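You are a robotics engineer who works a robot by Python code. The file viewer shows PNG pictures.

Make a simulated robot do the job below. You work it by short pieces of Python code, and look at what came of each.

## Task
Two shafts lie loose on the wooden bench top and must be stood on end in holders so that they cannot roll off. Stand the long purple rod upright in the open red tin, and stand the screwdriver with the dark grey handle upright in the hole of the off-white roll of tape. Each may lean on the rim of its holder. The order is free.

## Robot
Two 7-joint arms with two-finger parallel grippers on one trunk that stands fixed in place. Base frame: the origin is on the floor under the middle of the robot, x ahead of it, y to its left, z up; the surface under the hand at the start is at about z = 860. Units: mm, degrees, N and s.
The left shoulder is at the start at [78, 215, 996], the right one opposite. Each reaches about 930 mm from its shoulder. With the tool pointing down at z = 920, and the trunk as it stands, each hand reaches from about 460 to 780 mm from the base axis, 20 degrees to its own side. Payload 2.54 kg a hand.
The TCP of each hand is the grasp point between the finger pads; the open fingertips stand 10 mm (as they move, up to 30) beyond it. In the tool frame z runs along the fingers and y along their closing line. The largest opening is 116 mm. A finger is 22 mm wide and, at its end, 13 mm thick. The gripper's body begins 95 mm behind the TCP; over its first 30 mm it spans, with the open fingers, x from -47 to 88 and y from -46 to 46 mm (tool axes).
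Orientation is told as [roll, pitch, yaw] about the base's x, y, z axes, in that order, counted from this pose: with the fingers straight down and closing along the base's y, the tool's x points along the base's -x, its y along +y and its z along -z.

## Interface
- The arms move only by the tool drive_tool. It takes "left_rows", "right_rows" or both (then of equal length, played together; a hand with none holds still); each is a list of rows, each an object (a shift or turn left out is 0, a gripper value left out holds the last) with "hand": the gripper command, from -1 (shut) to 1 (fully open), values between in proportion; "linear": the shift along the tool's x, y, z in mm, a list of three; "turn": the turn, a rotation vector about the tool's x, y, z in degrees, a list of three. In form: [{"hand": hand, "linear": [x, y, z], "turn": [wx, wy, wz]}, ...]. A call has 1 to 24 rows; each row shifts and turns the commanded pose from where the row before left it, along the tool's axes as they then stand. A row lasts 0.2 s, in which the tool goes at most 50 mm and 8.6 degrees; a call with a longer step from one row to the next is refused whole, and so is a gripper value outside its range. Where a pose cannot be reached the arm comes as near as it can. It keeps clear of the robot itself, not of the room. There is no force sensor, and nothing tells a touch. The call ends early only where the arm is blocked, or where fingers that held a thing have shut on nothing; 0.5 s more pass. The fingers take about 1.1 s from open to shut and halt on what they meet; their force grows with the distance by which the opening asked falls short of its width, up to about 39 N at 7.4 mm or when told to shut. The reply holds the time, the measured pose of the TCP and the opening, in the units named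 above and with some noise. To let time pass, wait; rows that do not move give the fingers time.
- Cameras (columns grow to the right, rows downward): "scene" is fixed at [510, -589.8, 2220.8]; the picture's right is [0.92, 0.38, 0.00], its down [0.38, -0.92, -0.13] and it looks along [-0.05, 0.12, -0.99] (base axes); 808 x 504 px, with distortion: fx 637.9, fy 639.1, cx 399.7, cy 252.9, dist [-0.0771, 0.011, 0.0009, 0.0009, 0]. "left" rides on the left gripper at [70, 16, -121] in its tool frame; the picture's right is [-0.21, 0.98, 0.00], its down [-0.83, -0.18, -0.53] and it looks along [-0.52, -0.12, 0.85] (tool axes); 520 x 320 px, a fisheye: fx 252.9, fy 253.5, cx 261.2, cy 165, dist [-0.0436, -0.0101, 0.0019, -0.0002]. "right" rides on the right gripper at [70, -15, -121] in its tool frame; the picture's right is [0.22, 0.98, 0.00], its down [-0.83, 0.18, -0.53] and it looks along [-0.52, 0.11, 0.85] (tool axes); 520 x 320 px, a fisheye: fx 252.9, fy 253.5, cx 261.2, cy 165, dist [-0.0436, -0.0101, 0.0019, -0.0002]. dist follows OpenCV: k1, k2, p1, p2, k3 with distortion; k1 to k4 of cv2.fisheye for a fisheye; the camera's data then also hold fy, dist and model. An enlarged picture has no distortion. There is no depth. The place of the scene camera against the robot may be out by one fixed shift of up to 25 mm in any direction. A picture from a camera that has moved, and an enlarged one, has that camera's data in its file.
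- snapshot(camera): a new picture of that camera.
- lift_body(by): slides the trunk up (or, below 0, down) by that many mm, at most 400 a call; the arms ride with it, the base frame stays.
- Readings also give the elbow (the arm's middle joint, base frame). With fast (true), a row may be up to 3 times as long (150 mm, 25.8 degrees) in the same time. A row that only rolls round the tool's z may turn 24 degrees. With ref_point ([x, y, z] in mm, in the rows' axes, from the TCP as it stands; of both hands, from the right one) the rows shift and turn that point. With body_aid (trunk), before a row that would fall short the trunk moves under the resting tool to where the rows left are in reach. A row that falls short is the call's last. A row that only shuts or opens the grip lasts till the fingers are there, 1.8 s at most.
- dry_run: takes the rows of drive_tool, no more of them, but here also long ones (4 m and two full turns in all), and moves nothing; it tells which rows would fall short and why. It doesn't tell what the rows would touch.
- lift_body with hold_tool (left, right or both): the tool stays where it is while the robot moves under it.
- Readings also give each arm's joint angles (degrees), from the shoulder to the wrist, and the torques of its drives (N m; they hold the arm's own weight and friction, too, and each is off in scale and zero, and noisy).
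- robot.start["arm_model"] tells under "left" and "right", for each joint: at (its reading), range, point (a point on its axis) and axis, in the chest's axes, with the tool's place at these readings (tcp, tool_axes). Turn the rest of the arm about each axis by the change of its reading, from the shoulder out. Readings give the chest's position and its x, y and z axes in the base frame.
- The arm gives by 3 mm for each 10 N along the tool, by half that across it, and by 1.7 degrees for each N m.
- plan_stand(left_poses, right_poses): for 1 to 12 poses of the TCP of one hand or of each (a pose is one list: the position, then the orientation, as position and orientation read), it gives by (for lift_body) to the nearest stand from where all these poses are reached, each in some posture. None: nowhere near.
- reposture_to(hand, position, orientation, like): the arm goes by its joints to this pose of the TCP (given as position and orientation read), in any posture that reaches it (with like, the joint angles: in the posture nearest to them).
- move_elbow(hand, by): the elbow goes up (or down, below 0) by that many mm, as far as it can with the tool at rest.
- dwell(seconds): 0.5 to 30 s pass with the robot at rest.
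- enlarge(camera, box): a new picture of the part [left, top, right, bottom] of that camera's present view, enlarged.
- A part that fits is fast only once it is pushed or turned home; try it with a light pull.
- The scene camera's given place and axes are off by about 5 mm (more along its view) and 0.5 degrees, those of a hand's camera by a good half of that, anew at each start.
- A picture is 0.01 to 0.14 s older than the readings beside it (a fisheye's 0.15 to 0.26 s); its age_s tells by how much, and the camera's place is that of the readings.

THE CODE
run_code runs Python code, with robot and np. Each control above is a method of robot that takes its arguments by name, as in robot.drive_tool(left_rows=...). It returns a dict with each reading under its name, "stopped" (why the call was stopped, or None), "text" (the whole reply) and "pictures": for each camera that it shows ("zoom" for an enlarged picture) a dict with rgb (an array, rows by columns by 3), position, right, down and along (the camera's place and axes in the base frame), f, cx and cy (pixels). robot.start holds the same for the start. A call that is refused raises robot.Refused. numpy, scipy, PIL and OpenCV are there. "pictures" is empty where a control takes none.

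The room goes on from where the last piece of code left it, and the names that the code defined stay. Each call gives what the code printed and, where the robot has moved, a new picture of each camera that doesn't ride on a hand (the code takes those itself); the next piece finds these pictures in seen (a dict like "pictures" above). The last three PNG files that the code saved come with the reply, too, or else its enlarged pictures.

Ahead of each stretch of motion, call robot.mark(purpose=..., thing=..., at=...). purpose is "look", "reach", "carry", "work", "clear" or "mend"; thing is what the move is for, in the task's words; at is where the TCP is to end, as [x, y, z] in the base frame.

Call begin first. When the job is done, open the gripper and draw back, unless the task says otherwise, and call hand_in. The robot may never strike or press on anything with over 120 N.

Request:
begin()

```text
The code runs in /workdir/runs/start0.
time_s: 0.0
left_position: [404.5, -56.0, 1092.9]
left_orientation: [0.0, 0.0, 0.2]
left_gripper_width: 116.1
left_joint angles: [122.3, 9.3, -72.7, 84.4, -57.7, 112.5, -93.2]
left_joint torques: [14.34, 2.57, 4.47, -3.58, 0.19, 0.1, -0.09]
left_elbow: [368.9, 252.1, 1187.1]
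right_position: [445.3, -496.3, 1139.3]
right_orientation: [0.0, 0.1, 0.0]
right_gripper_width: 115.9
right_joint angles: [130.5, -4.5, 81.2, 66.9, 54.5, 114.0, 106.5]
right_joint torques: [13.23, -3.86, -6.45, -3.75, -0.04, 0.03, -0.03]
right_elbow: [342.7, -207.1, 1225.9]
trunk travel left (down, up): [-232.0, 57.0]
chest position: [47.7, 0.2, 995.5]
chest axes: [[1.0, 0.0004, 0.0], [-0.0004, 1.0, 0.0], [0.0, 0.0, 1.0]]
at 0 s; pictures: scene
```

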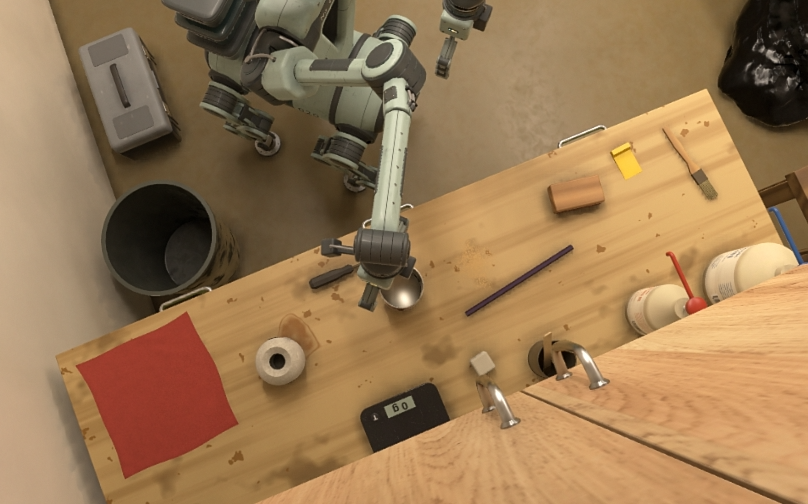

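```python
import json
from PIL import Image
print({k:(v if k not in('pictures',) else None) for k,v in robot.start.items()})
p=robot.start['pictures']['scene']
print({k:v for k,v in p.items() if k!='rgb'})
L=robot.snapshot(camera='left'); R=robot.snapshot(camera='right')
print(L['text'])
L0=L['pictures']['left'];R0=R['pictures']['right']
for n,q in (('L0',L0),('R0',R0)):
    print({k:v for k,v in q.items() if k!='rgb'})
    Image.fromarray(q['rgb']).resize((1560,960),Image.BICUBIC).save(n+'.png')
Z=robot.enlarge(camera='scene',box=[240,220,460,400])
z0=Z['pictures']['zoom'];print({k:v for k,v in z0.items() if k!='rgb'},z0['rgb'].shape)
Image.fromarray(z0['rgb']).save('z0.png')
```

```text
{'stopped': None, 'text': 'time_s: 0.0\nleft_position: [404.5, -56.0, 1092.9]\nleft_orientation: [0.0, 0.0, 0.2]\nleft_gripper_width: 116.1\nleft_joint angles: [122.3, 9.3, -72.7, 84.4, -57.7, 112.5, -93.2]\nleft_joint torques: [14.34, 2.57, 4.47, -3.58, 0.19, 0.1, -0.09]\nleft_elbow: [368.9, 252.1, 1187.1]\nright_position: [445.3, -496.3, 1139.3]\nright_orientation: [0.0, 0.1, 0.0]\nright_gripper_width: 115.9\nright_joint angles: [130.5, -4.5, 81.2, 66.9, 54.5, 114.0, 106.5]\nright_joint torques: [13.23, -3.86, -6.45, -3.75, -0.04, 0.03, -0.03]\nright_elbow: [342.7, -207.1, 1225.9]\ntrunk travel left (down, up): [-232.0, 57.0]\nchest position: [47.7, 0.2, 995.5]\nchest axes: [[1.0, 0.0004, 0.0], [-0.0004, 1.0, 0.0], [0.0, 0.0, 1.0]]', 'time_s': 0.0, 'left_position': [404.5, -56.0, 1092.9], 'left_orientation': [0.0, 0.0, 0.2], 'left_gripper_width': 116.1, 'left_joint angles': [122.3, 9.3, -72.7, 84.4, -57.7, 112.5, -93.2], 'left_joint torques': [14.34, 2.57, 4.47, -3.58, 0.19, 0.1, -0.09], 'left_elbow': [368.9, 252.1, 1187.1], 'right_position': [445.3, -496.3, 1139.3], 'right_orientation':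 [0.0, 0.1, 0.0], 'right_gripper_width': 115.9, 'right_joint angles': [130.5, -4.5, 81.2, 66.9, 54.5, 114.0, 106.5], 'right_joint torques': [13.23, -3.86, -6.45, -3.75, -0.04, 0.03, -0.03], 'right_elbow': [342.7, -207.1, 1225.9], 'trunk travel left (down, up)': [-232.0, 57.0], 'chest position': [47.7, 0.2, 995.5], 'chest axes': [[1.0, 0.0004, 0.0], [-0.0004, 1.0, 0.0], [0.0, 0.0, 1.0]], 'pictures': None, 'arm_model': {'left': {'at': [122.35, 9.33, -72.73, 84.45, -57.72, 112.48, -93.19], 'range': [[-66.0, 170.0], [-23.0, 147.0], [-147.0, 147.0], [2.0, 144.0], [-164.0, 164.0], [-115.0, 115.0], [-172.0, 172.0]], 'point': [[30.0, 150.6, 0.0], [30.0, 215.0, 0.0], [117.5, 232.0, 55.4], [321.2, 252.9, 191.5], [343.6, 157.6, 243.0], [355.8, -55.6, 331.6], [355.8, -55.7, 276.6]], 'axis': [[0.0, -1.0, 0.0], [-0.5351, 0.0, 0.8448], [-0.8336, -0.1621, -0.528], [0.5516, -0.293, -0.781], [-0.0527, 0.9222, -0.3831], [0.9984, 0.057, -0.0001], [0.0, 0.0008, 1.0]], 'slides': [False, False, False, False, False, False, False], 'tcp': [355.8, -55.8, 96.6], 'tool_axes': [[-1.0, -0.0014, 0.0], [-0.0014, 1.0, -0.0008], [0.0, -0.0008, -1.0]]}, 'right': {'at': [130.52, -4.47, 81.22, 66.92, 54.48, 113.96, 106.5], 'range': [[-66.0, 170.0], [-23.0, 147.0], [-147.0, 147.0], [2.0, 144.0], [-164.0, 164.0], [-115.0, 115.0], [-172.0, 172.0]], 'point': [[30.0, -150.6, 0.0], [30.0, -215.0, 0.0], [109.6, -206.8, 68.0], [294.5, -207.4, 230.0], [337.0, -293.6, 284.9], [397.0, -496.1, 378.9], [397.0, -496.1, 323.9]], 'axis': [[0.0, -1.0, 0.0], [0.6497, 0.0, -0.7602], [0.7579, 0.0779, 0.6477], [0.6511, -0.1522, -0.7436], [0.2597, -0.8759, 0.4067], [0.9588, 0.2842, 0.0], [0.0002, -0.0007, -1.0]], 'slides': [False, False, False, False, False, False, False], 'tcp': [397.1, -496.3, 143.9], 'tool_axes': [[-1.0, -0.0003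, -0.0002], [-0.0003, 1.0, -0.0007], [0.0002, -0.0007, -1.0]]}}}
{'position': array([ 510. , -589.8, 2220.8]), 'right': array([0.9238, 0.3828, 0.    ]), 'down': array([ 0.3794, -0.9156, -0.1329]), 'along': array([-0.0509,  0.1228, -0.9911]), 'f': 637.9, 'cx': 399.7, 'cy': 252.9, 'fy': 639.1, 'dist': array([-0.0771,  0.011 ,  0.0009,  0.0009,  0.    ]), 'model': 'radial', 'age_s': 0.099}
taken
{'position': array([ 331.6,  -40.3, 1213.6]), 'right': array([ 2.131e-01,  9.771e-01, -4.000e-04]), 'down': array([ 0.8266, -0.18  ,  0.5331]), 'along': array([ 0.5208, -0.1139, -0.846 ]), 'f': 252.9, 'cx': 261.2, 'cy': 165.0, 'fy': 253.5, 'dist': array([-0.0436, -0.0101,  0.0019, -0.0002]), 'model': 'fisheye', 'age_s': 0.168}
{'position': array([ 375.1, -512.4, 1259.4]), 'right': array([-0.215 ,  0.9767, -0.001 ]), 'down': array([0.8257, 0.1823, 0.5338]), 'along': array([ 0.5215,  0.114 , -0.8455]), 'f': 252.9, 'cx': 261.2, 'cy': 165.0, 'fy': 253.5, 'dist': array([-0.0436, -0.0101,  0.0019, -0.0002]), 'model': 'fisheye', 'age_s': 0.155}
{'position': array([ 510. , -589.8, 2220.8]), 'right': array([0.9238, 0.3828, 0.    ]), 'down': array([ 0.3794, -0.9156, -0.1329]), 'along': array([-0.0509,  0.1228, -0.9911]), 'f': 1783.5, 'cx': 544.7, 'cy': 92.3, 'age_s': 0.099} (507, 808, 3)
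at 0 s; pictures: L0.png, R0.png, z0.png
```

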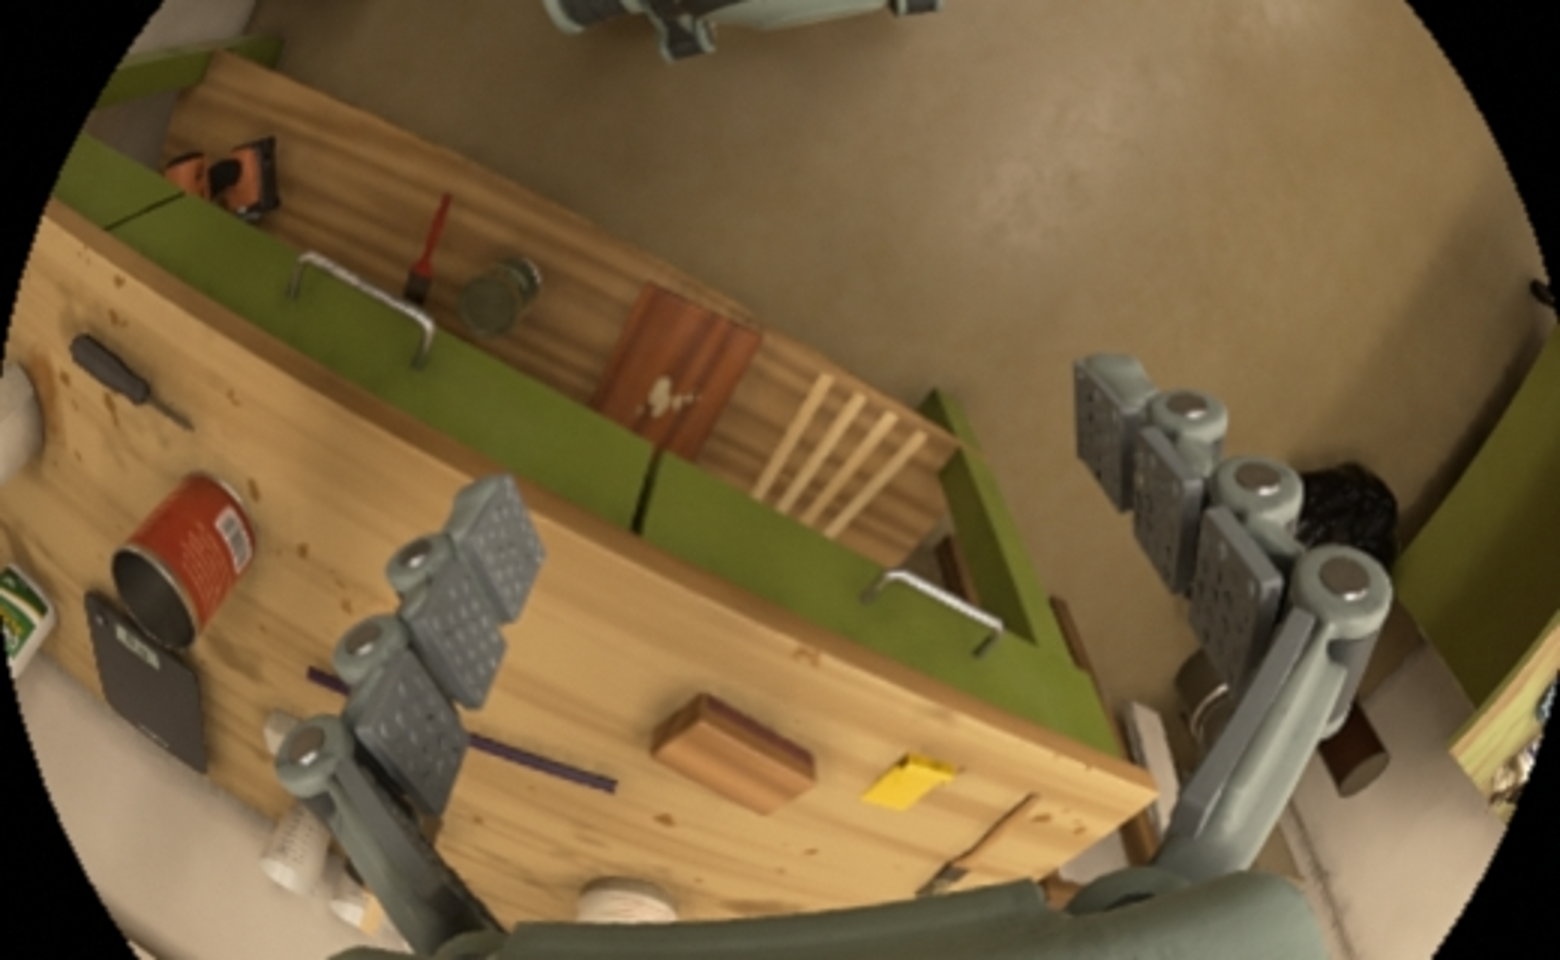

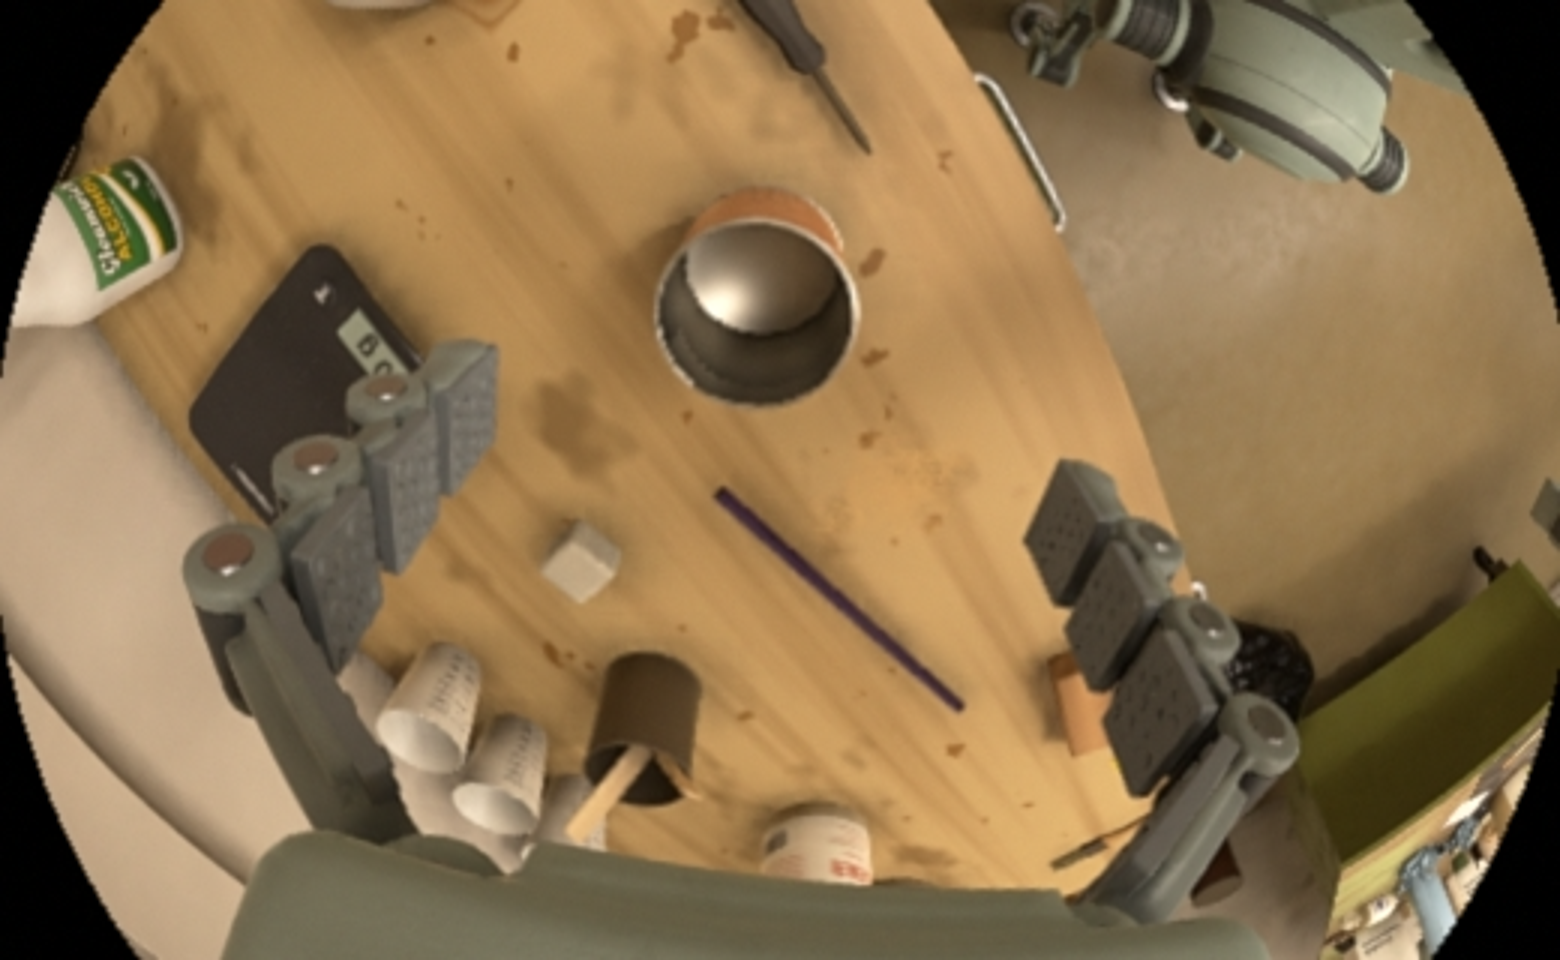

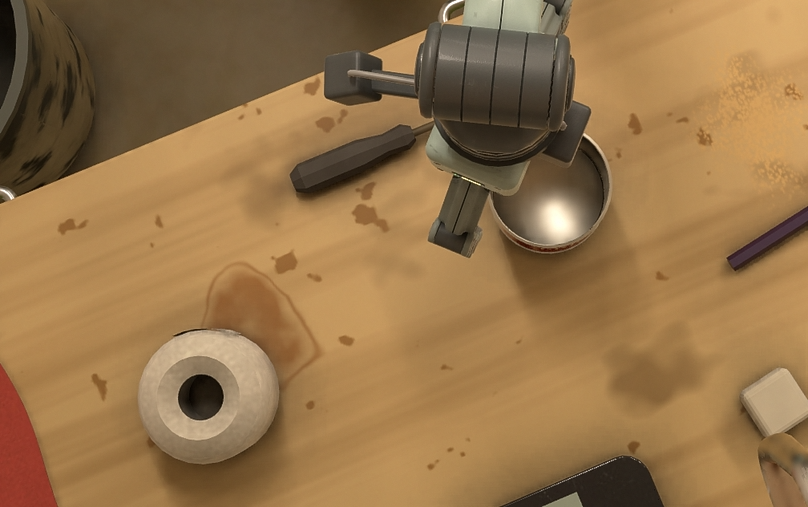

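```python
import cv2
from scipy.spatial.transform import Rotation as Rot
from scipy.optimize import least_squares
def Kof(p): return np.array([[p['f'],0,p['cx']],[0,p.get('fy',p['f']),p['cy']],[0,0,1.]])
def Rc(p): return np.array([p['right'],p['down'],p['along']]).T
def ray(p,u,v):
    pt=np.array([[[u,v]]],float)
    m=p.get('model')
    if m=='fisheye': n=cv2.fisheye.undistortPoints(pt,Kof(p),np.array(p['dist'],float))[0,0]
    elif m=='radial': n=cv2.undistortPoints(pt,Kof(p),np.array(p['dist'],float))[0,0]
    else: n=np.array([(u-p['cx'])/p['f'],(v-p['cy'])/p.get('fy',p['f'])])
    d=Rc(p)@np.array([n[0],n[1],1]); return np.array(p['position'],float),d/np.linalg.norm(d)
def onz(p,u,v,z):
    o,d=ray(p,u,v); return o+d*(z-o[2])/d[2]
def proj(p,X):
    X=np.atleast_2d(np.array(X,float)); c=(X-np.array(p['position']))@Rc(p)
    m=p.get('model')
    if m=='fisheye':
        r=np.hypot(c[:,0],c[:,1]); th=np.arctan2(r,c[:,2]); k=p['dist']
        td=th*(1+k[0]*th**2+k[1]*th**4+k[2]*th**6+k[3]*th**8)
        s=td/np.maximum(r,1e-9)
        return np.c_[p['f']*c[:,0]*s+p['cx'],p['fy']*c[:,1]*s+p['cy']]
    if m=='radial':
        return cv2.projectPoints(c.reshape(-1,1,3),np.zeros(3),np.zeros(3),Kof(p),np.array(p['dist'],float))[0][:,0]
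    return np.c_[p['f']*c[:,0]/c[:,2]+p['cx'],p.get('fy',p['f'])*c[:,1]/c[:,2]+p['cy']]
def tri(*obs):
    A=np.zeros((3,3));b=np.zeros(3);rs=[]
    for p,u,v in obs:
        o,d=ray(p,u,v);M=np.eye(3)-np.outer(d,d);A+=M;b+=M@o;rs.append((o,d))
    X=np.linalg.solve(A,b)
    return X,[round(float(np.linalg.norm(np.cross(X-o,d))),1) for o,d in rs]
np.set_printoptions(precision=1,suppress=True)
def zoom(cam,box,name):
    z=robot.enlarge(camera=cam,box=box)['pictures']['zoom']
    Image.fromarray(z['rgb']).save(name+'.png'); print(name,z['rgb'].shape,z['f'],z['cx'],z['cy'])
    return z
S0=robot.start['pictures']['scene']
zroll=zoom('scene',[230,325,340,395],'zroll')
zsd=zoom('scene',[295,240,435,325],'zsd')
zrod=zoom('scene',[445,230,595,330],'zrod')
```

```text
zroll (507, 808, 3) 4551.8 1228.9 -514.6
zsd (507, 808, 3) 3671.8 604.8 82.7
zrod (507, 808, 3) 3213.3 -205.7 116.2
at 0 s; pictures: zroll.png, zsd.png, zrod.png
```

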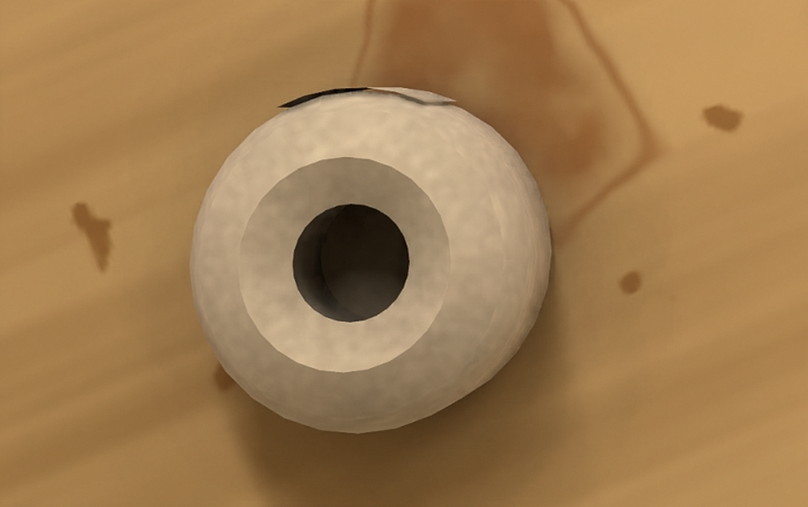

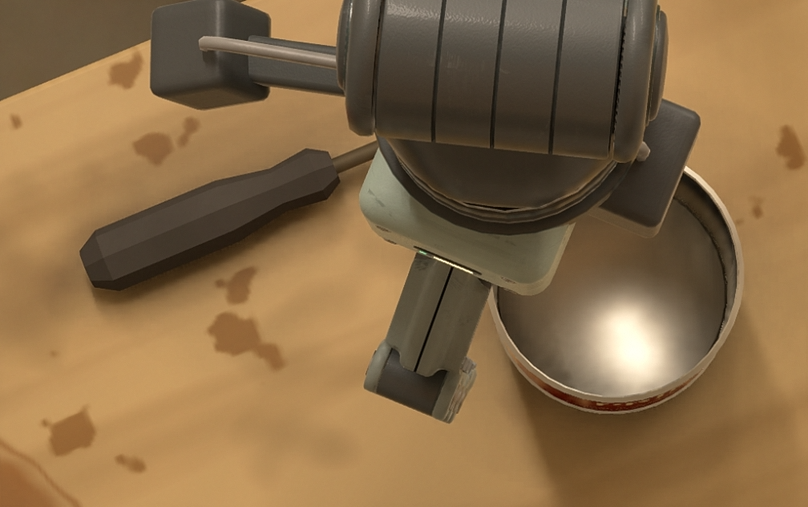

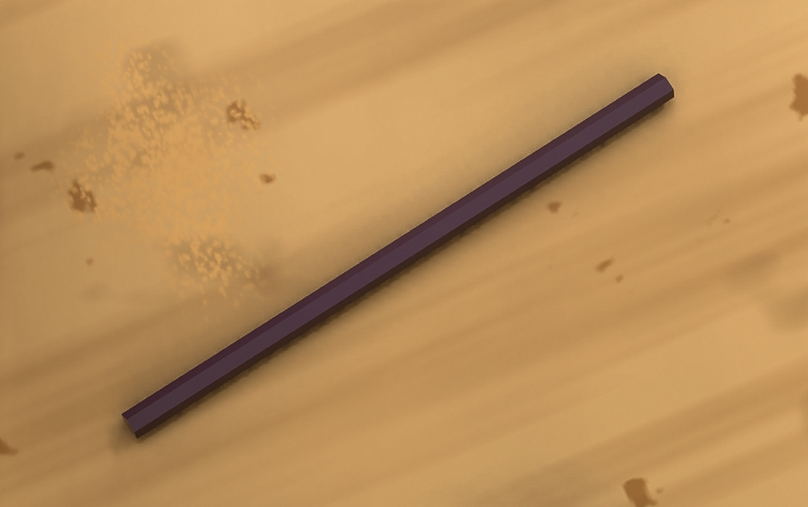

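```python
zr1=zoom('right',[190,0,330,145],'zr1')
zr2=zoom('right',[210,140,350,260],'zr2')
zl1=zoom('left',[0,90,130,230],'zl1')
```

```text
zr1 (520, 520, 3) 704.1 264.5 575.7
zr2 (520, 520, 3) 853.2 185.6 125.9
zl1 (520, 520, 3) 121.2 259.8 259.8
at 0 s; pictures: zr1.png, zr2.png, zl1.png
```

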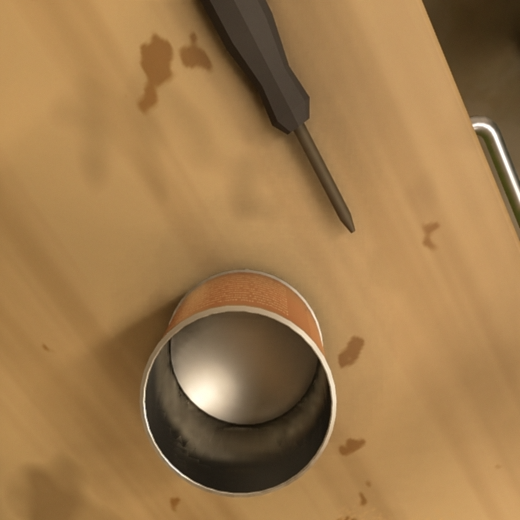

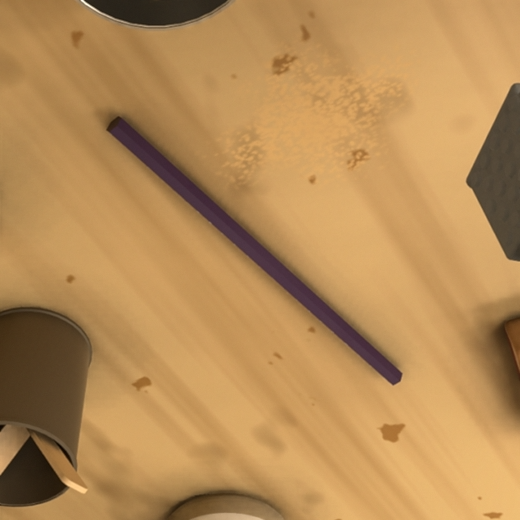

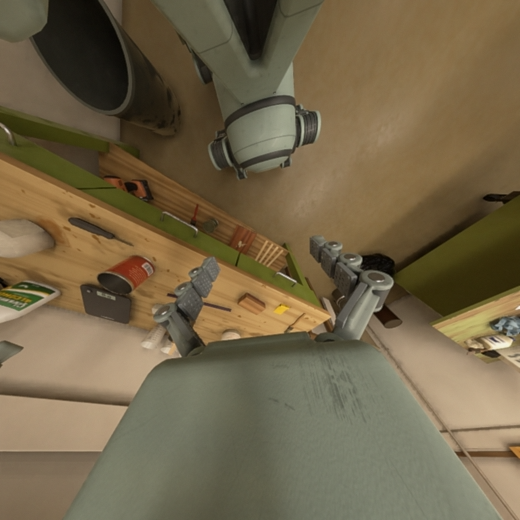

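```python
for z in (zr1,zr2,zl1): print({k:v for k,v in z.items() if k!='rgb'})
zl2=zoom('left',[15,100,90,160],'zl2')
zl3=zoom('left',[25,145,125,240],'zl3')
zrw=zoom('right',[0,0,300,200],'zrw')
print('rod A',tri((zrod,129,426),(zr2,115,124),(L0,310/3,675/3)))
print('rod B',tri((zrod,668,85),(zr2,398,378),(L0,615/3,786/3)))
print('rod A',tri((zr2,115,124),(L0,310/3,675/3)))
print('rod B',tri((zr2,398,378),(L0,615/3,786/3)))
print('tip',tri((zr1,353,232),(L0,193/3,428/3)))
print('neck',tri((zsd,337,165),(zr1,298,124),(L0,150/3,398/3)))
```

```text
{'position': array([ 375.1, -512.4, 1259.4]), 'right': array([-0.2,  1. , -0. ]), 'down': array([0.8, 0.2, 0.5]), 'along': array([ 0.5,  0.1, -0.8]), 'f': 704.1, 'cx': 264.5, 'cy': 575.7, 'age_s': 0.155}
{'position': array([ 375.1, -512.4, 1259.4]), 'right': array([-0.2,  1. , -0. ]), 'down': array([0.8, 0.2, 0.5]), 'along': array([ 0.5,  0.1, -0.8]), 'f': 853.2, 'cx': 185.6, 'cy': 125.9, 'age_s': 0.155}
{'position': array([ 331.6,  -40.3, 1213.6]), 'right': array([ 0.2,  1. , -0. ]), 'down': array([ 0.8, -0.2,  0.5]), 'along': array([ 0.5, -0.1, -0.8]), 'f': 121.2, 'cx': 259.8, 'cy': 259.8, 'age_s': 0.168}
zl2 (520, 520, 3) 550.4 976.9 395.2
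zl3 (520, 520, 3) 515.2 833.8 160.6
zrw (520, 520, 3) 215.2 461.4 461.4
rod A (array([ 623.4, -492.5,  870.2]), [4.2, 4.9, 4.5])
rod B (array([ 779.7, -273.3,  868.3]), [5.6, 5.1, 0.8])
rod A (array([ 628.8, -496.7,  865. ]), [2.8, 2.8])
rod B (array([ 784. , -276.4,  864.7]), [0.4, 0.4])
tip (array([ 407.4, -460.4,  870.3]), [0.1, 0.1])
neck (array([ 368. , -493.1,  873.1]), [7.9, 5.3, 5.7])
at 0 s; pictures: zl2.png, zl3.png, zrw.png
```

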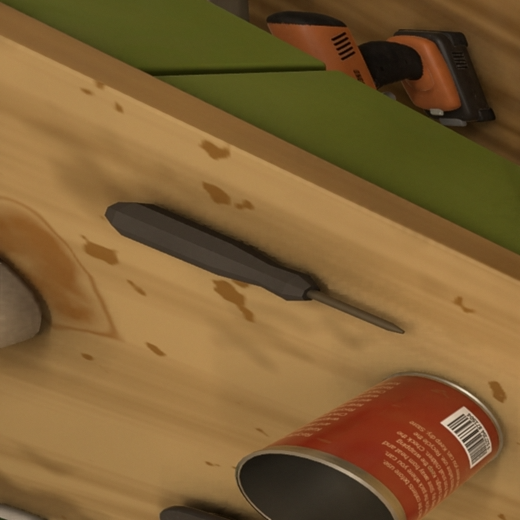

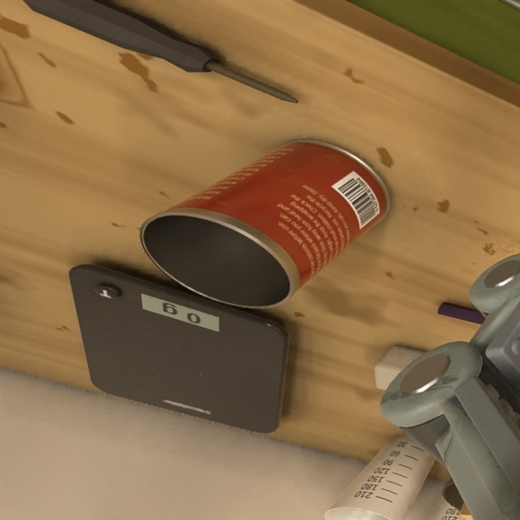

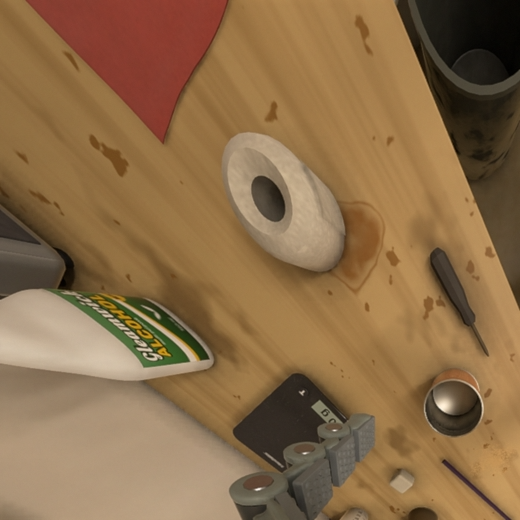

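```python
zr3=zoom('right',[35,0,160,25],'zr3')
zl4=zoom('left',[0,105,40,175],'zl4')
zr4=zoom('right',[0,0,90,30],'zr4')
```

```text
zr3 (520, 520, 3) 314.7 674.8 674.8
zl4 (520, 520, 3) 234.2 502.1 502.1
zr4 (520, 520, 3) 379.9 814.5 814.5
at 0 s; pictures: zr3.png, zl4.png, zr4.png
```

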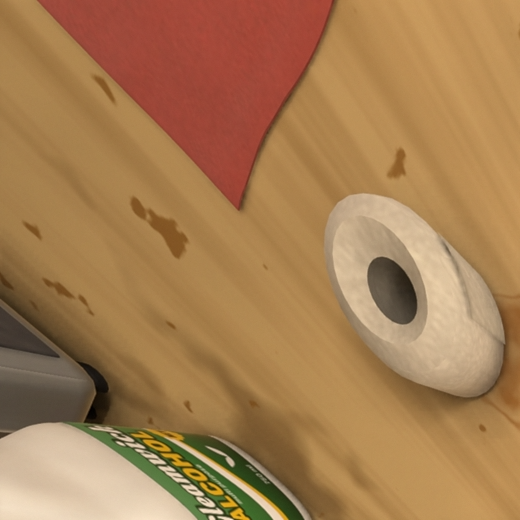

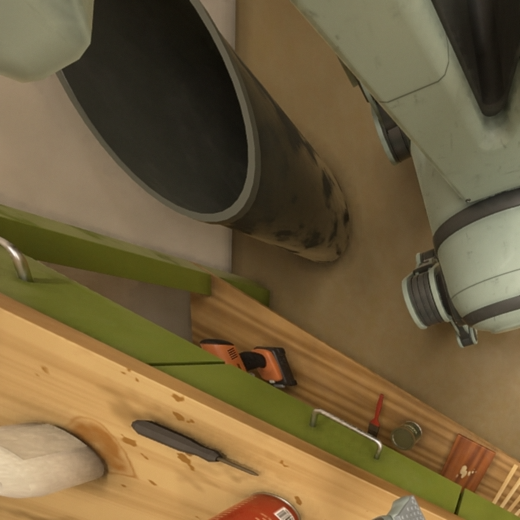

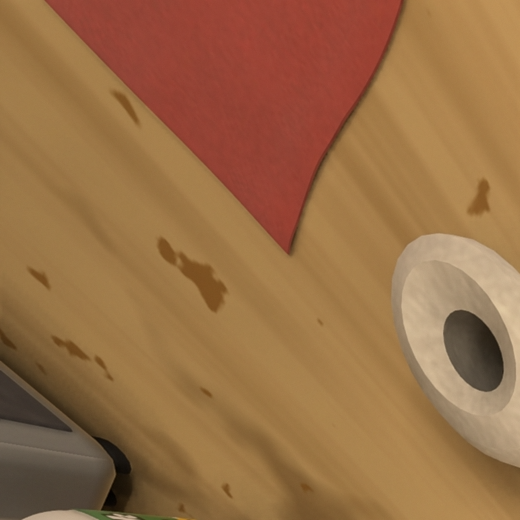

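```python
F=[[(zsd,233,332),(zr1,156,57),(zl2,228,291)],
[(zsd,791,146),(zr1,351,350),(zl3,385,157)],
[(zrod,638,492),(zr2,391,432),(L0,664/3-.33,820/3-.33)],
[(zrod,554,207),(zr2,312,329)],
[(zrod,267,178),(zr2,312,179)],
[(zrod,80,195),(zr2,284,63)],
[(zroll,92,233),(zr4,479,198)],
[(zroll,630,283),(zr3,482,428),(zl2,87,357)],
]
for f in F:
    print([onz(p,u,v,860) for p,u,v in f], tri(*f[1:]) if len(f)>2 else '')
```

```text
[array([ 348.5, -560. ,  860. ]), array([ 357.8, -567.5,  860. ]), array([ 359.4, -566.9,  860. ])] (array([ 358.6, -567.4,  859.7]), [0.8, 0.8])
[array([ 513.4, -416.6,  860. ]), array([ 465.6, -443.4,  860. ]), array([ 468.7, -441.5,  860. ])] (array([ 467.6, -442.9,  858.6]), [1.6, 1.6])
[array([ 829.1, -432.7,  860. ]), array([ 842.7, -259.3,  860. ]), array([ 843.3, -256.4,  860. ])] (array([ 845.9, -257.7,  857.8]), [0.4, 0.4])
[array([ 753.8, -333.4,  860. ]), array([ 756.5, -344.5,  860. ])] 
[array([ 636.4, -368.6,  860. ]), array([ 641.1, -379.6,  860. ])] 
[array([ 565.5, -405.9,  860. ]), array([ 571.8, -416.2,  860. ])] 
[array([ 215.4, -755.3,  860. ]), array([ 228.4, -756.2,  860. ])] 
[array([ 367.8, -707.9,  860. ]), array([ 376.9, -710.7,  860. ]), array([ 379.2, -714. ,  860. ])] (array([ 377.9, -709.3,  862.6]), [1.0, 1.0])
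at 0 s; pictures: none, as the robot has not moved
```

```python
F=[[(zsd,233,332),(zr1,156,57)],
[(zsd,791,146),(zr1,352,446)],
[(zrod,802,95),(zr2,391,432)],
[(zrod,554,207),(zr2,312,329)],
[(zrod,267,178),(zr2,312,179)],
[(zrod,80,195),(zr2,284,63)],
[(zrod,638,492),(zr2,141,384)],
[(zroll,92,233),(zr4,479,198)],
[(zroll,630,283),(zr3,482,428)],
[(S0,237.5,424.5),(zr4,290,253)],
]
for f in F: print([onz(p,u,v,860) for p,u,v in f])
def corr(p,x):
    q=dict(p); Rm=Rot.from_rotvec(np.radians(x[3:6])).as_matrix()
    q['position']=np.array(p['position'])+x[:3]
    for k in('right','down','along'): q[k]=Rm@np.array(p[k])
    return q
def res(x):
    r=[]
    for (a,b) in F:
        r+=list((onz(corr(a[0],x),a[1],a[2],860)-onz(*b,860))[:2]/1.5)
    return np.r_[r,x[:3]/15,x[3:]/0.5]
so=least_squares(res,np.zeros(6),loss='soft_l1'); XS=so.x; print(np.round(XS,2).tolist(), so.fun*1.5)
def sc(p): return corr(p,XS)
```

```text
[array([ 348.5, -560. ,  860. ]), array([ 357.8, -567.5,  860. ])]
[array([ 513.4, -416.6,  860. ]), array([ 520.1, -427. ,  860. ])]
[array([ 834.7, -247.8,  860. ]), array([ 842.7, -259.3,  860. ])]
[array([ 753.8, -333.4,  860. ]), array([ 756.5, -344.5,  860. ])]
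[array([ 636.4, -368.6,  860. ]), array([ 641.1, -379.6,  860. ])]
[array([ 565.5, -405.9,  860. ]), array([ 571.8, -416.2,  860. ])]
[array([ 829.1, -432.7,  860. ]), array([ 832. , -443.4,  860. ])]
[array([ 215.4, -755.3,  860. ]), array([ 228.4, -756.2,  860. ])]
[array([ 367.8, -707.9,  860. ]), array([ 376.9, -710.7,  860. ])]
[array([ 264.2, -886.5,  860. ]), array([ 276.8, -880.2,  860. ])]
[-8.2, -13.8, -27.26, 0.33, -0.64, -0.22] [ 1.   1.3  0.7  0.9 -5.  -1.2  0.9 -0.3  0.7  0.4  0.1  0.5 -0.9  0.8
 -0.1 -0.3  0.3 -0.2 -1.2 -4.7 -0.8 -1.4 -2.7  1.  -1.9 -0.7]
at 0 s; pictures: none, as the robot has not moved
```

```python
def fitcirc(obs,x0):
    def r(x):
        o=[]
        for p,pts in obs:
            for u,v in pts: o.append(np.linalg.norm(onz(p,u,v,x[2])[:2]-x[:2])-x[3])
        return o
    s=least_squares(r,x0); return s.x,s.fun
print('tin rim',fitcirc([(zr1,[(141,400),(337,400),(240,305),(240,496),(167,330),(322,350)]),(zl3,[(139,232),(180,208),(299,280),(260,309),(185,287),(255,229)])],[480,-490,980,45]))
print('tin rim+scene',fitcirc([(sc(zsd),[(743,280),(617,401),(490,300),(700,180)]),(zr1,[(141,400),(337,400),(240,305),(240,496),(167,330),(322,350)]),(zl3,[(139,232),(180,208),(299,280),(260,309),(185,287),(255,229)])],[480,-490,980,45]))
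print('tin base',fitcirc([(zr1,[(245,268),(185,294),(310,305)]),(zl3,[(310,138),(389,200),(365,158)])],[480,-490,860,45]))
print('roll hole',fitcirc([(sc(zroll),[(293,262),(409,262),(351,204),(351,322)]),(zr3,[(368,275),(383,257),(417,305),(402,324),(407,272),(378,308)])],[300,-740,930,15]))
print('roll top',fitcirc([(sc(zroll),[(239,264),(451,264),(345,157),(345,372)]),(zr3,[(335,250),(360,216),(427,305),(402,343)])],[300,-740,930,15]))
for z in (880,900,920): print(z,[onz(sc(zroll),u,v,z) for u,v in [(191,270),(552,255),(360,90),(360,433)]])
print('butt',tri((sc(zsd),87,269),(zl2,108,213),(zrw,434,250)))
print('neck',tri((sc(zsd),337,165),(zr1,298,124),(zl2,308,293)))
print('tip',tri((zr1,353,232),(zl2,404,332)))
print('rodA',tri((sc(zrod),129,426),(zr2,115,124),(zl3,440,308)))
print('rodB',tri((sc(zrod),668,85),(zr2,398,378),(L0,615/3-.33,786/3-.33)))
print('rod w',np.linalg.norm(onz(sc(zrod),122,414,866)-onz(sc(zrod),137,438,866)))
print('handle w',np.linalg.norm(onz(sc(zsd),96,231,875)-onz(sc(zsd),120,290,875)),np.linalg.norm(onz(sc(zsd),205,185,875)-onz(sc(zsd),230,243,875)))
```

```text
tin rim (array([ 481.8, -501.2,  952.8,   45.8]), array([-2.2, -1.5, -0.1, -4.1,  0.5, -0.3, -0.5, -0.8,  1.2,  2.1,  2.7,
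        2.9]))
tin rim+scene (array([ 481. , -501.1,  953.1,   45. ]), array([-2.2, -1.7, -1.2, -2.5, -1.3, -1.1,  0. , -2.7,  0.9, -0.2, -0.5,
       -0.6,  2.6,  3.3,  3.3,  3.7]))
tin base (array([ 480.6, -501.3,  859.8,   44. ]), array([ 0.5,  0.4,  0.4, -2. , -0.7,  1.3]))
roll hole (array([ 311. , -729.1,  929.8,   15.9]), array([-0.2,  0.1, -0.1,  0.1, -0.3, -0.1, -0.5, -0.2,  0.8,  0.4]))
roll top (array([ 310.9, -729.2,  939.2,   28.4]), array([-0. ,  0.6,  0.3,  0.4, -0.6,  0.3, -0.5, -0.5]))
880 [array([ 262.5, -753.1,  880. ]), array([ 355.5, -710.5,  880. ]), array([ 286.4, -688.6,  880. ]), array([ 325.1, -776.6,  880. ])]
900 [array([ 266.2, -750.8,  900. ]), array([ 357.7, -708.9,  900. ]), array([ 289.7, -687.3,  900. ]), array([ 327.8, -773.9,  900. ])]
920 [array([ 269.8, -748.5,  920. ]), array([ 360. , -707.2,  920. ]), array([ 293., -686.,  920.]), array([ 330.5, -771.3,  920. ])]
butt (array([ 302.6, -565.5,  877.4]), [0.9, 0.3, 0.6])
neck (array([ 370.4, -497.5,  873. ]), [1.2, 1.5, 0.3])
tip (array([ 408. , -460.4,  870.5]), [0.8, 0.8])
rodA (array([ 626.5, -497.1,  866.1]), [1.2, 1.5, 2.5])
rodB (array([ 783.2, -277.7,  864.5]), [1.6, 1.0, 0.7])
rod w 11.560042022841179
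handle w 23.07600001520097 22.932403242603506
at 0 s; pictures: none, as the robot has not moved
```

```python
def circ(c,r,n=60):
    t=np.linspace(0,2*np.pi,n); return np.c_[c[0]+r*np.cos(t),c[1]+r*np.sin(t),np.full(n,c[2])]
def overlay(p,curves,name,s=2,crop=None):
    im=cv2.resize(np.ascontiguousarray(p['rgb']),None,fx=s,fy=s,interpolation=cv2.INTER_CUBIC)
    for C in curves:
        for u,v in proj(p,C):
            if abs(u)<5000 and abs(v)<5000: cv2.circle(im,(int(round((u+.5)*s-.5)),int(round((v+.5)*s-.5))),1,(0,255,255),-1)
    if crop: im=im[crop[1]*s:crop[3]*s,crop[0]*s:crop[2]*s]
    Image.fromarray(im).save(name+'.png')
cs=[circ([481,-501,953],44),circ([481,-501,860],44)]
overlay(zl3,cs,'o1');overlay(zr1,cs,'o2');overlay(sc(zsd),cs,'o3')
```

```text
at 0 s; pictures: o1.png, o2.png, o3.png
```

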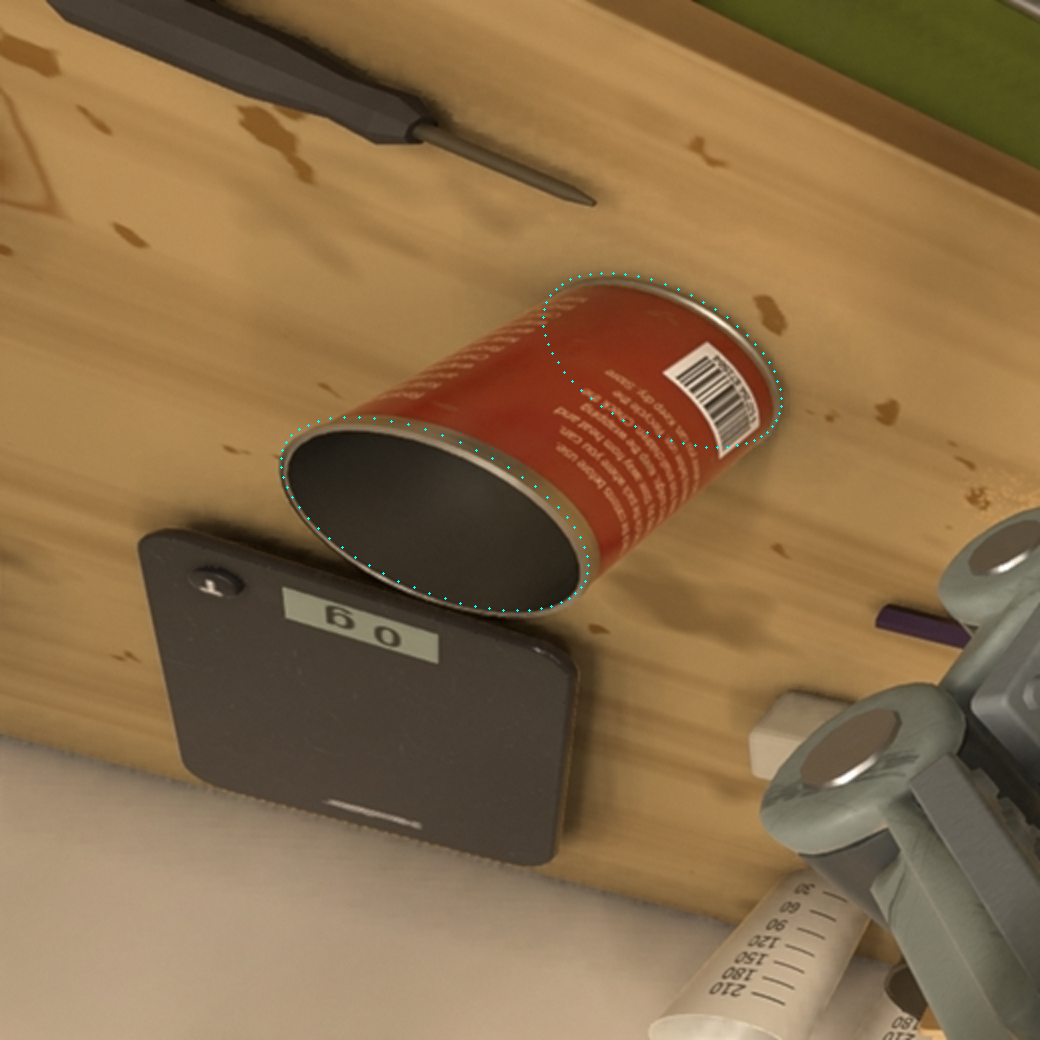

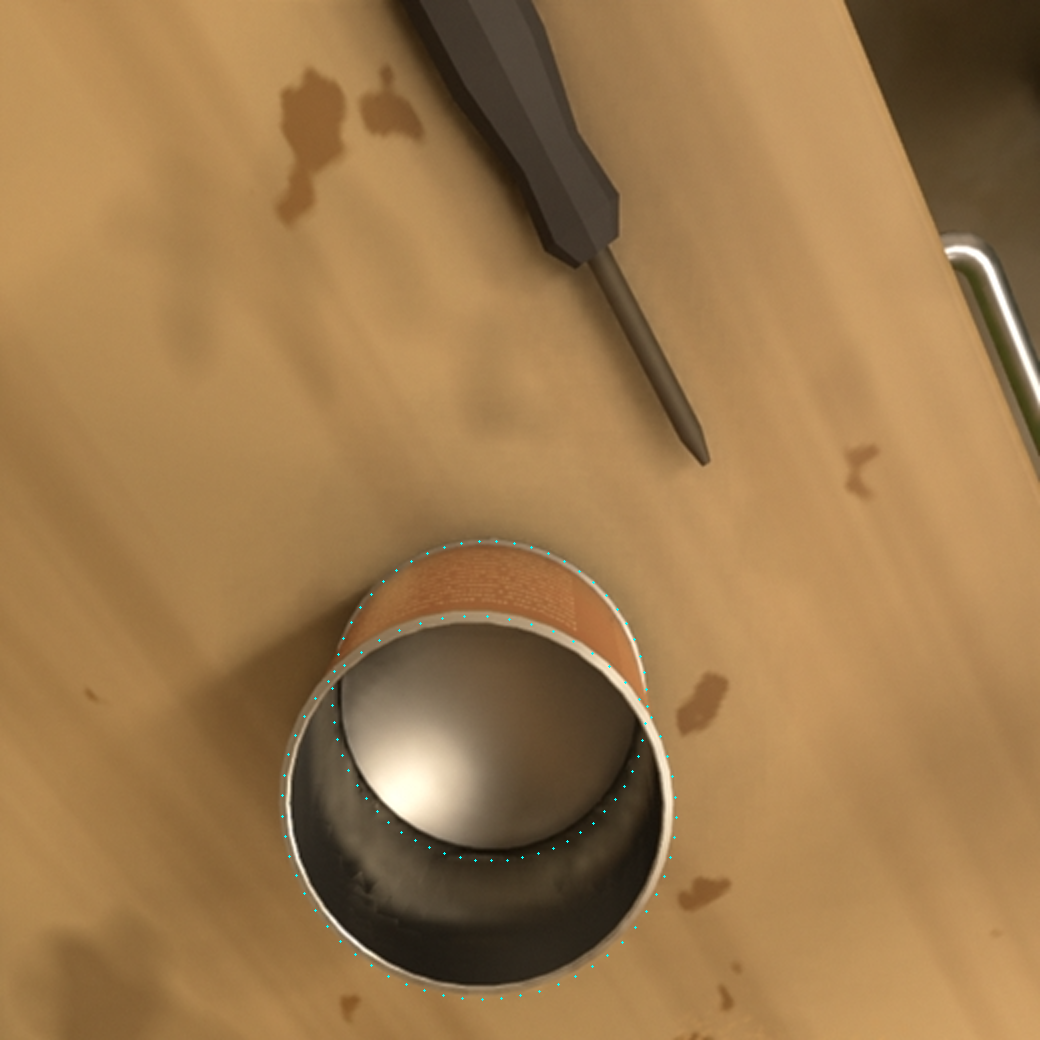

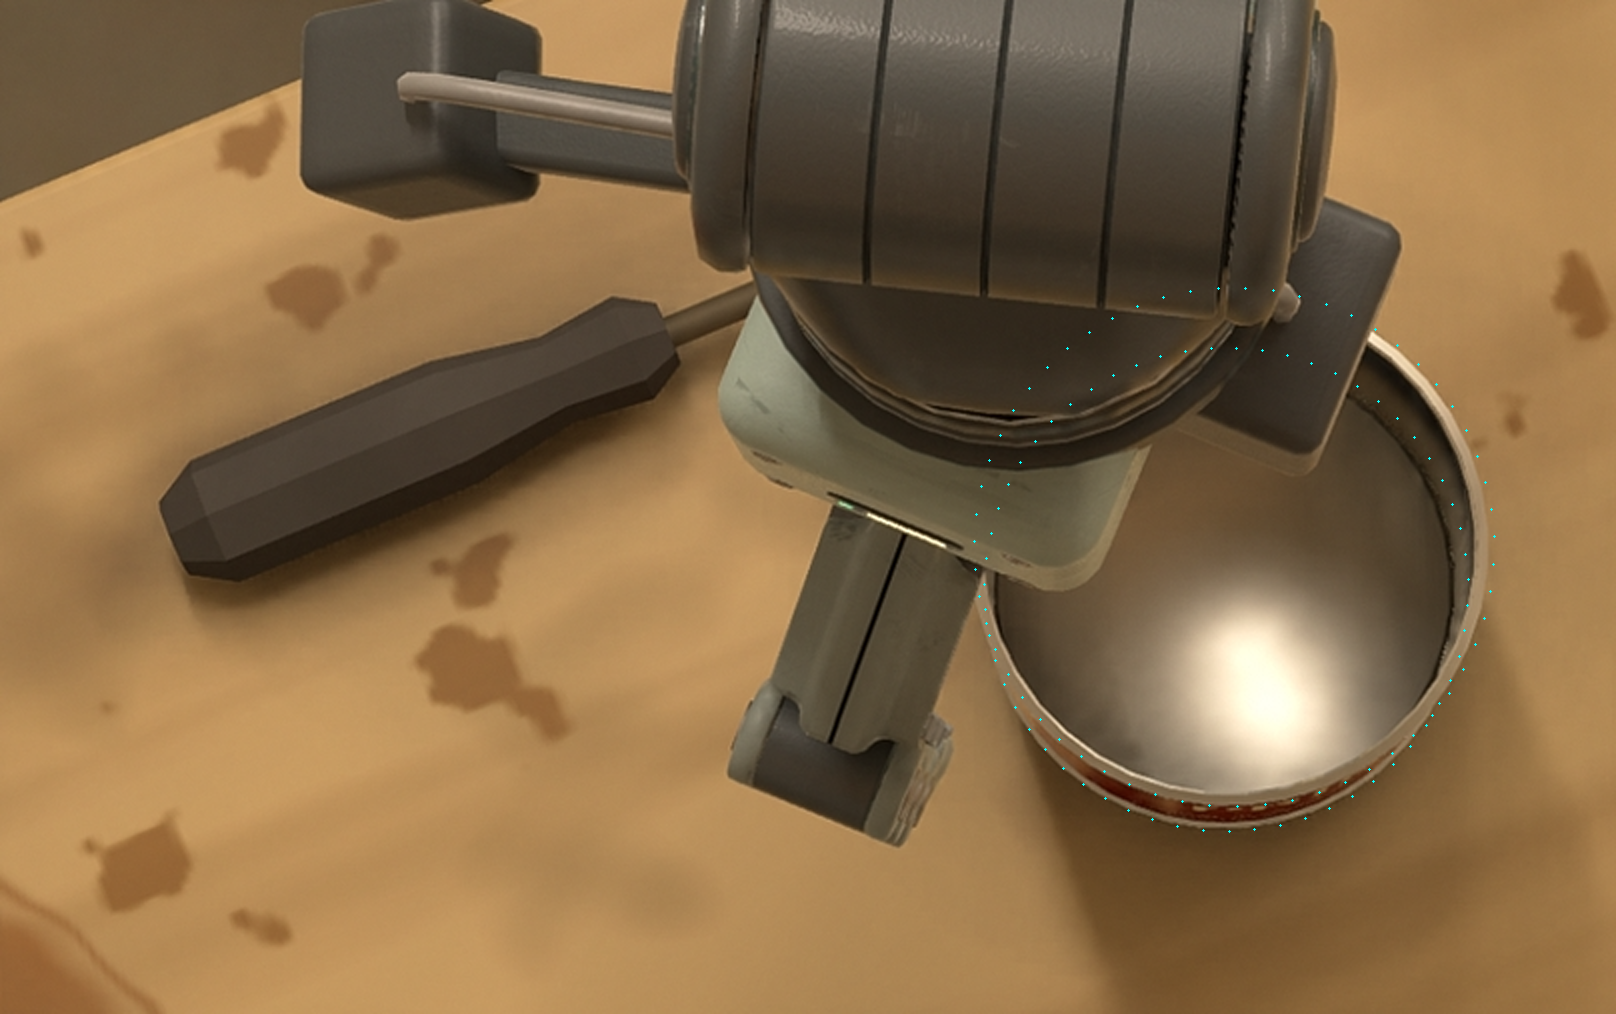

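```python
R0m=np.diag([-1.,1,-1])
def Rof(o): return Rot.from_euler('xyz',o,degrees=True).as_matrix()@R0m
def oof(Rm): return Rot.from_matrix(Rm@R0m.T).as_euler('xyz',degrees=True)
def pose(r): return np.array(r['right_position'],float),Rof(r['right_orientation'])
P,Rm=pose(robot.start)
def toolray(p,u,v,P,Rm):
    o,d=ray(p,u,v); return Rm.T@(o-P),Rm.T@d
def ony(p,u,v,y,P,Rm):
    o,d=toolray(p,u,v,P,Rm); return o+d*(y-o[1])/d[1]
for u,v in [(497,347),(497,432),(447,497),(438,405),(437,515),(395,573),(380,590),(337,672)]: print('L',ony(R0,u/3-.33,v/3-.33,-58,P,Rm))
for u,v in [(1063,461),(1024,540),(1058,604),(1102,520),(1067,632),(1096,690),(1103,722),(1138,797)]: print('R',ony(R0,u/3-.33,v/3-.33,58,P,Rm))
print('cam in zsd',proj(sc(zsd),R0['position']), 'wrist',proj(sc(zsd),P+[0,0,235]))
U=np.array([.7071,.7071,0]);W=np.array([.7071,-.7071,0])
for uv in [(57,355),(707,89)]:
    X=onz(sc(S0),*uv,860);print('edge',X,X@U,X@W)
for z in (1300,1400,1500):
    print(z,[ (round(onz(sc(S0),*uv,z)@U),round(onz(sc(S0),*uv,z)@W)) for uv in [(265,502),(520,391),(806,266)]])
print('wall',onz(zl3,0,370,860)@W,onz(zl3,380,460,860)@W)
for uv in [(5,393),(125,405),(5,450),(100,451)]:
    o,d=ray(zl1,*uv); print(uv,[ (w,(o+d*(w-o@W)/(d@W)).round()) for w in (850,900,1150)])
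am=robot.start['arm_model']['right'];CH=np.array(robot.start['chest position'])
def fk(q,full=False):
    Rr=np.eye(3);t=np.zeros(3);pts=[]
    for i in range(7):
        a=np.array(am['axis'][i]);a=a/np.linalg.norm(a);p=np.array(am['point'][i])
        pts.append(Rr@p+t+CH)
        Ri=Rot.from_rotvec(a*np.radians(q[i]-am['at'][i])).as_matrix()
        t=t+Rr@(p-Ri@p);Rr=Rr@Ri
    X=Rr@np.array(am['tcp'])+t+CH;Rt=Rr@np.array(am['tool_axes']).T
    return (X,Rt,pts) if full else (X,Rt)
lo,hi=np.array(am['range']).T
def ik(X,Rt,q0):
    def r(q):
        x,rt=fk(q);return np.r_[x-X,300*Rot.from_matrix(rt@Rt.T).as_rotvec(),0.02*(q-q0)]
    s=least_squares(r,np.clip(q0,lo+.01,hi-.01),bounds=(lo,hi));return s.x,np.linalg.norm(s.fun[:6])
q0=np.array(am['at'])
def Rty(tilt,yaw): return Rof([0,-tilt,yaw])
print(Rty(30,0)[:,2].round(2).tolist())
for nm,X,t,y in [('rodpick',[695,-400,890],0,54.5),('rodpick',[695,-400,890],15,54.5),('sd',[315,-552,890],30,45)]:
    q,e=ik(np.array(X),Rty(t,y),q0);print(nm,t,y,q,round(e,1),fk(q,1)[2][3])
```

```text
L [ 13.7 -58.    4.3]
L [ -5.6 -58.    6.6]
L [ -3.4 -58.  -20.9]
L [ 15.5 -58.  -23.9]
L [ -3.8 -58.  -25.6]
L [ -2.2 -58.  -43.2]
L [ -1.  -58.  -48.5]
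L [ -1.9 -58.  -64.1]
R [ 9.2 58.  13.5]
R [-13.   58.   15.1]
R [-10.9  58.  -10. ]
R [ 10.1  58.  -10.3]
R [-11.6  58.  -17.7]
R [ -9.9  58.  -35. ]
R [-11.2  58.  -41.6]
R [ -9.3  58.  -59.7]
cam in zsd [[237.   58.3]] wrist [[507.7  38.7]]
edge [-135.9 -904.7  860. ] -735.811374953912 543.5886378973305
edge [947.4 177.5 860. ] 795.4095606747003 544.4448828143329
1300 [(-316, 918), (64, 916), (527, 921)]
1400 [(-288, 903), (49, 901), (460, 905)]
1500 [(-261, 888), (34, 886), (393, 890)]
wall 1169.8600348805671 1146.0839786170993
(5, 393) [(850, array([ 575., -627., 1149.])), (900, array([ 596., -677., 1144.])), (1150, array([ 699., -927., 1116.]))]
(125, 405) [(850, array([ 725., -477., 1150.])), (900, array([ 758., -515., 1144.])), (1150, array([ 926., -701., 1117.]))]
(5, 450) [(850, array([ 629., -573., 1212.])), (900, array([ 655., -618., 1212.])), (1150, array([ 781., -845., 1211.]))]
(100, 451) [(850, array([ 728., -474., 1212.])), (900, array([ 762., -511., 1212.])), (1150, array([ 931., -695., 1212.]))]
[0.5, 0.0, -0.87]
rodpick 0 54.5 [106.2  -4.2 101.7  42.7  71.4  94.9  87.9] 0.0 [ 415.4 -208.6 1089.4]
rodpick 15 54.5 [109.5  -2.6 107.1  51.4  79.6  92.9  80. ] 0.0 [ 410.  -218.  1107.2]
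sd 30 45 [140.4  17.1  99.1 103.6  58.   87.1  27.1] 0.0 [ 290.  -336.5 1246.6]
at 0 s; pictures: none, as the robot has not moved
```

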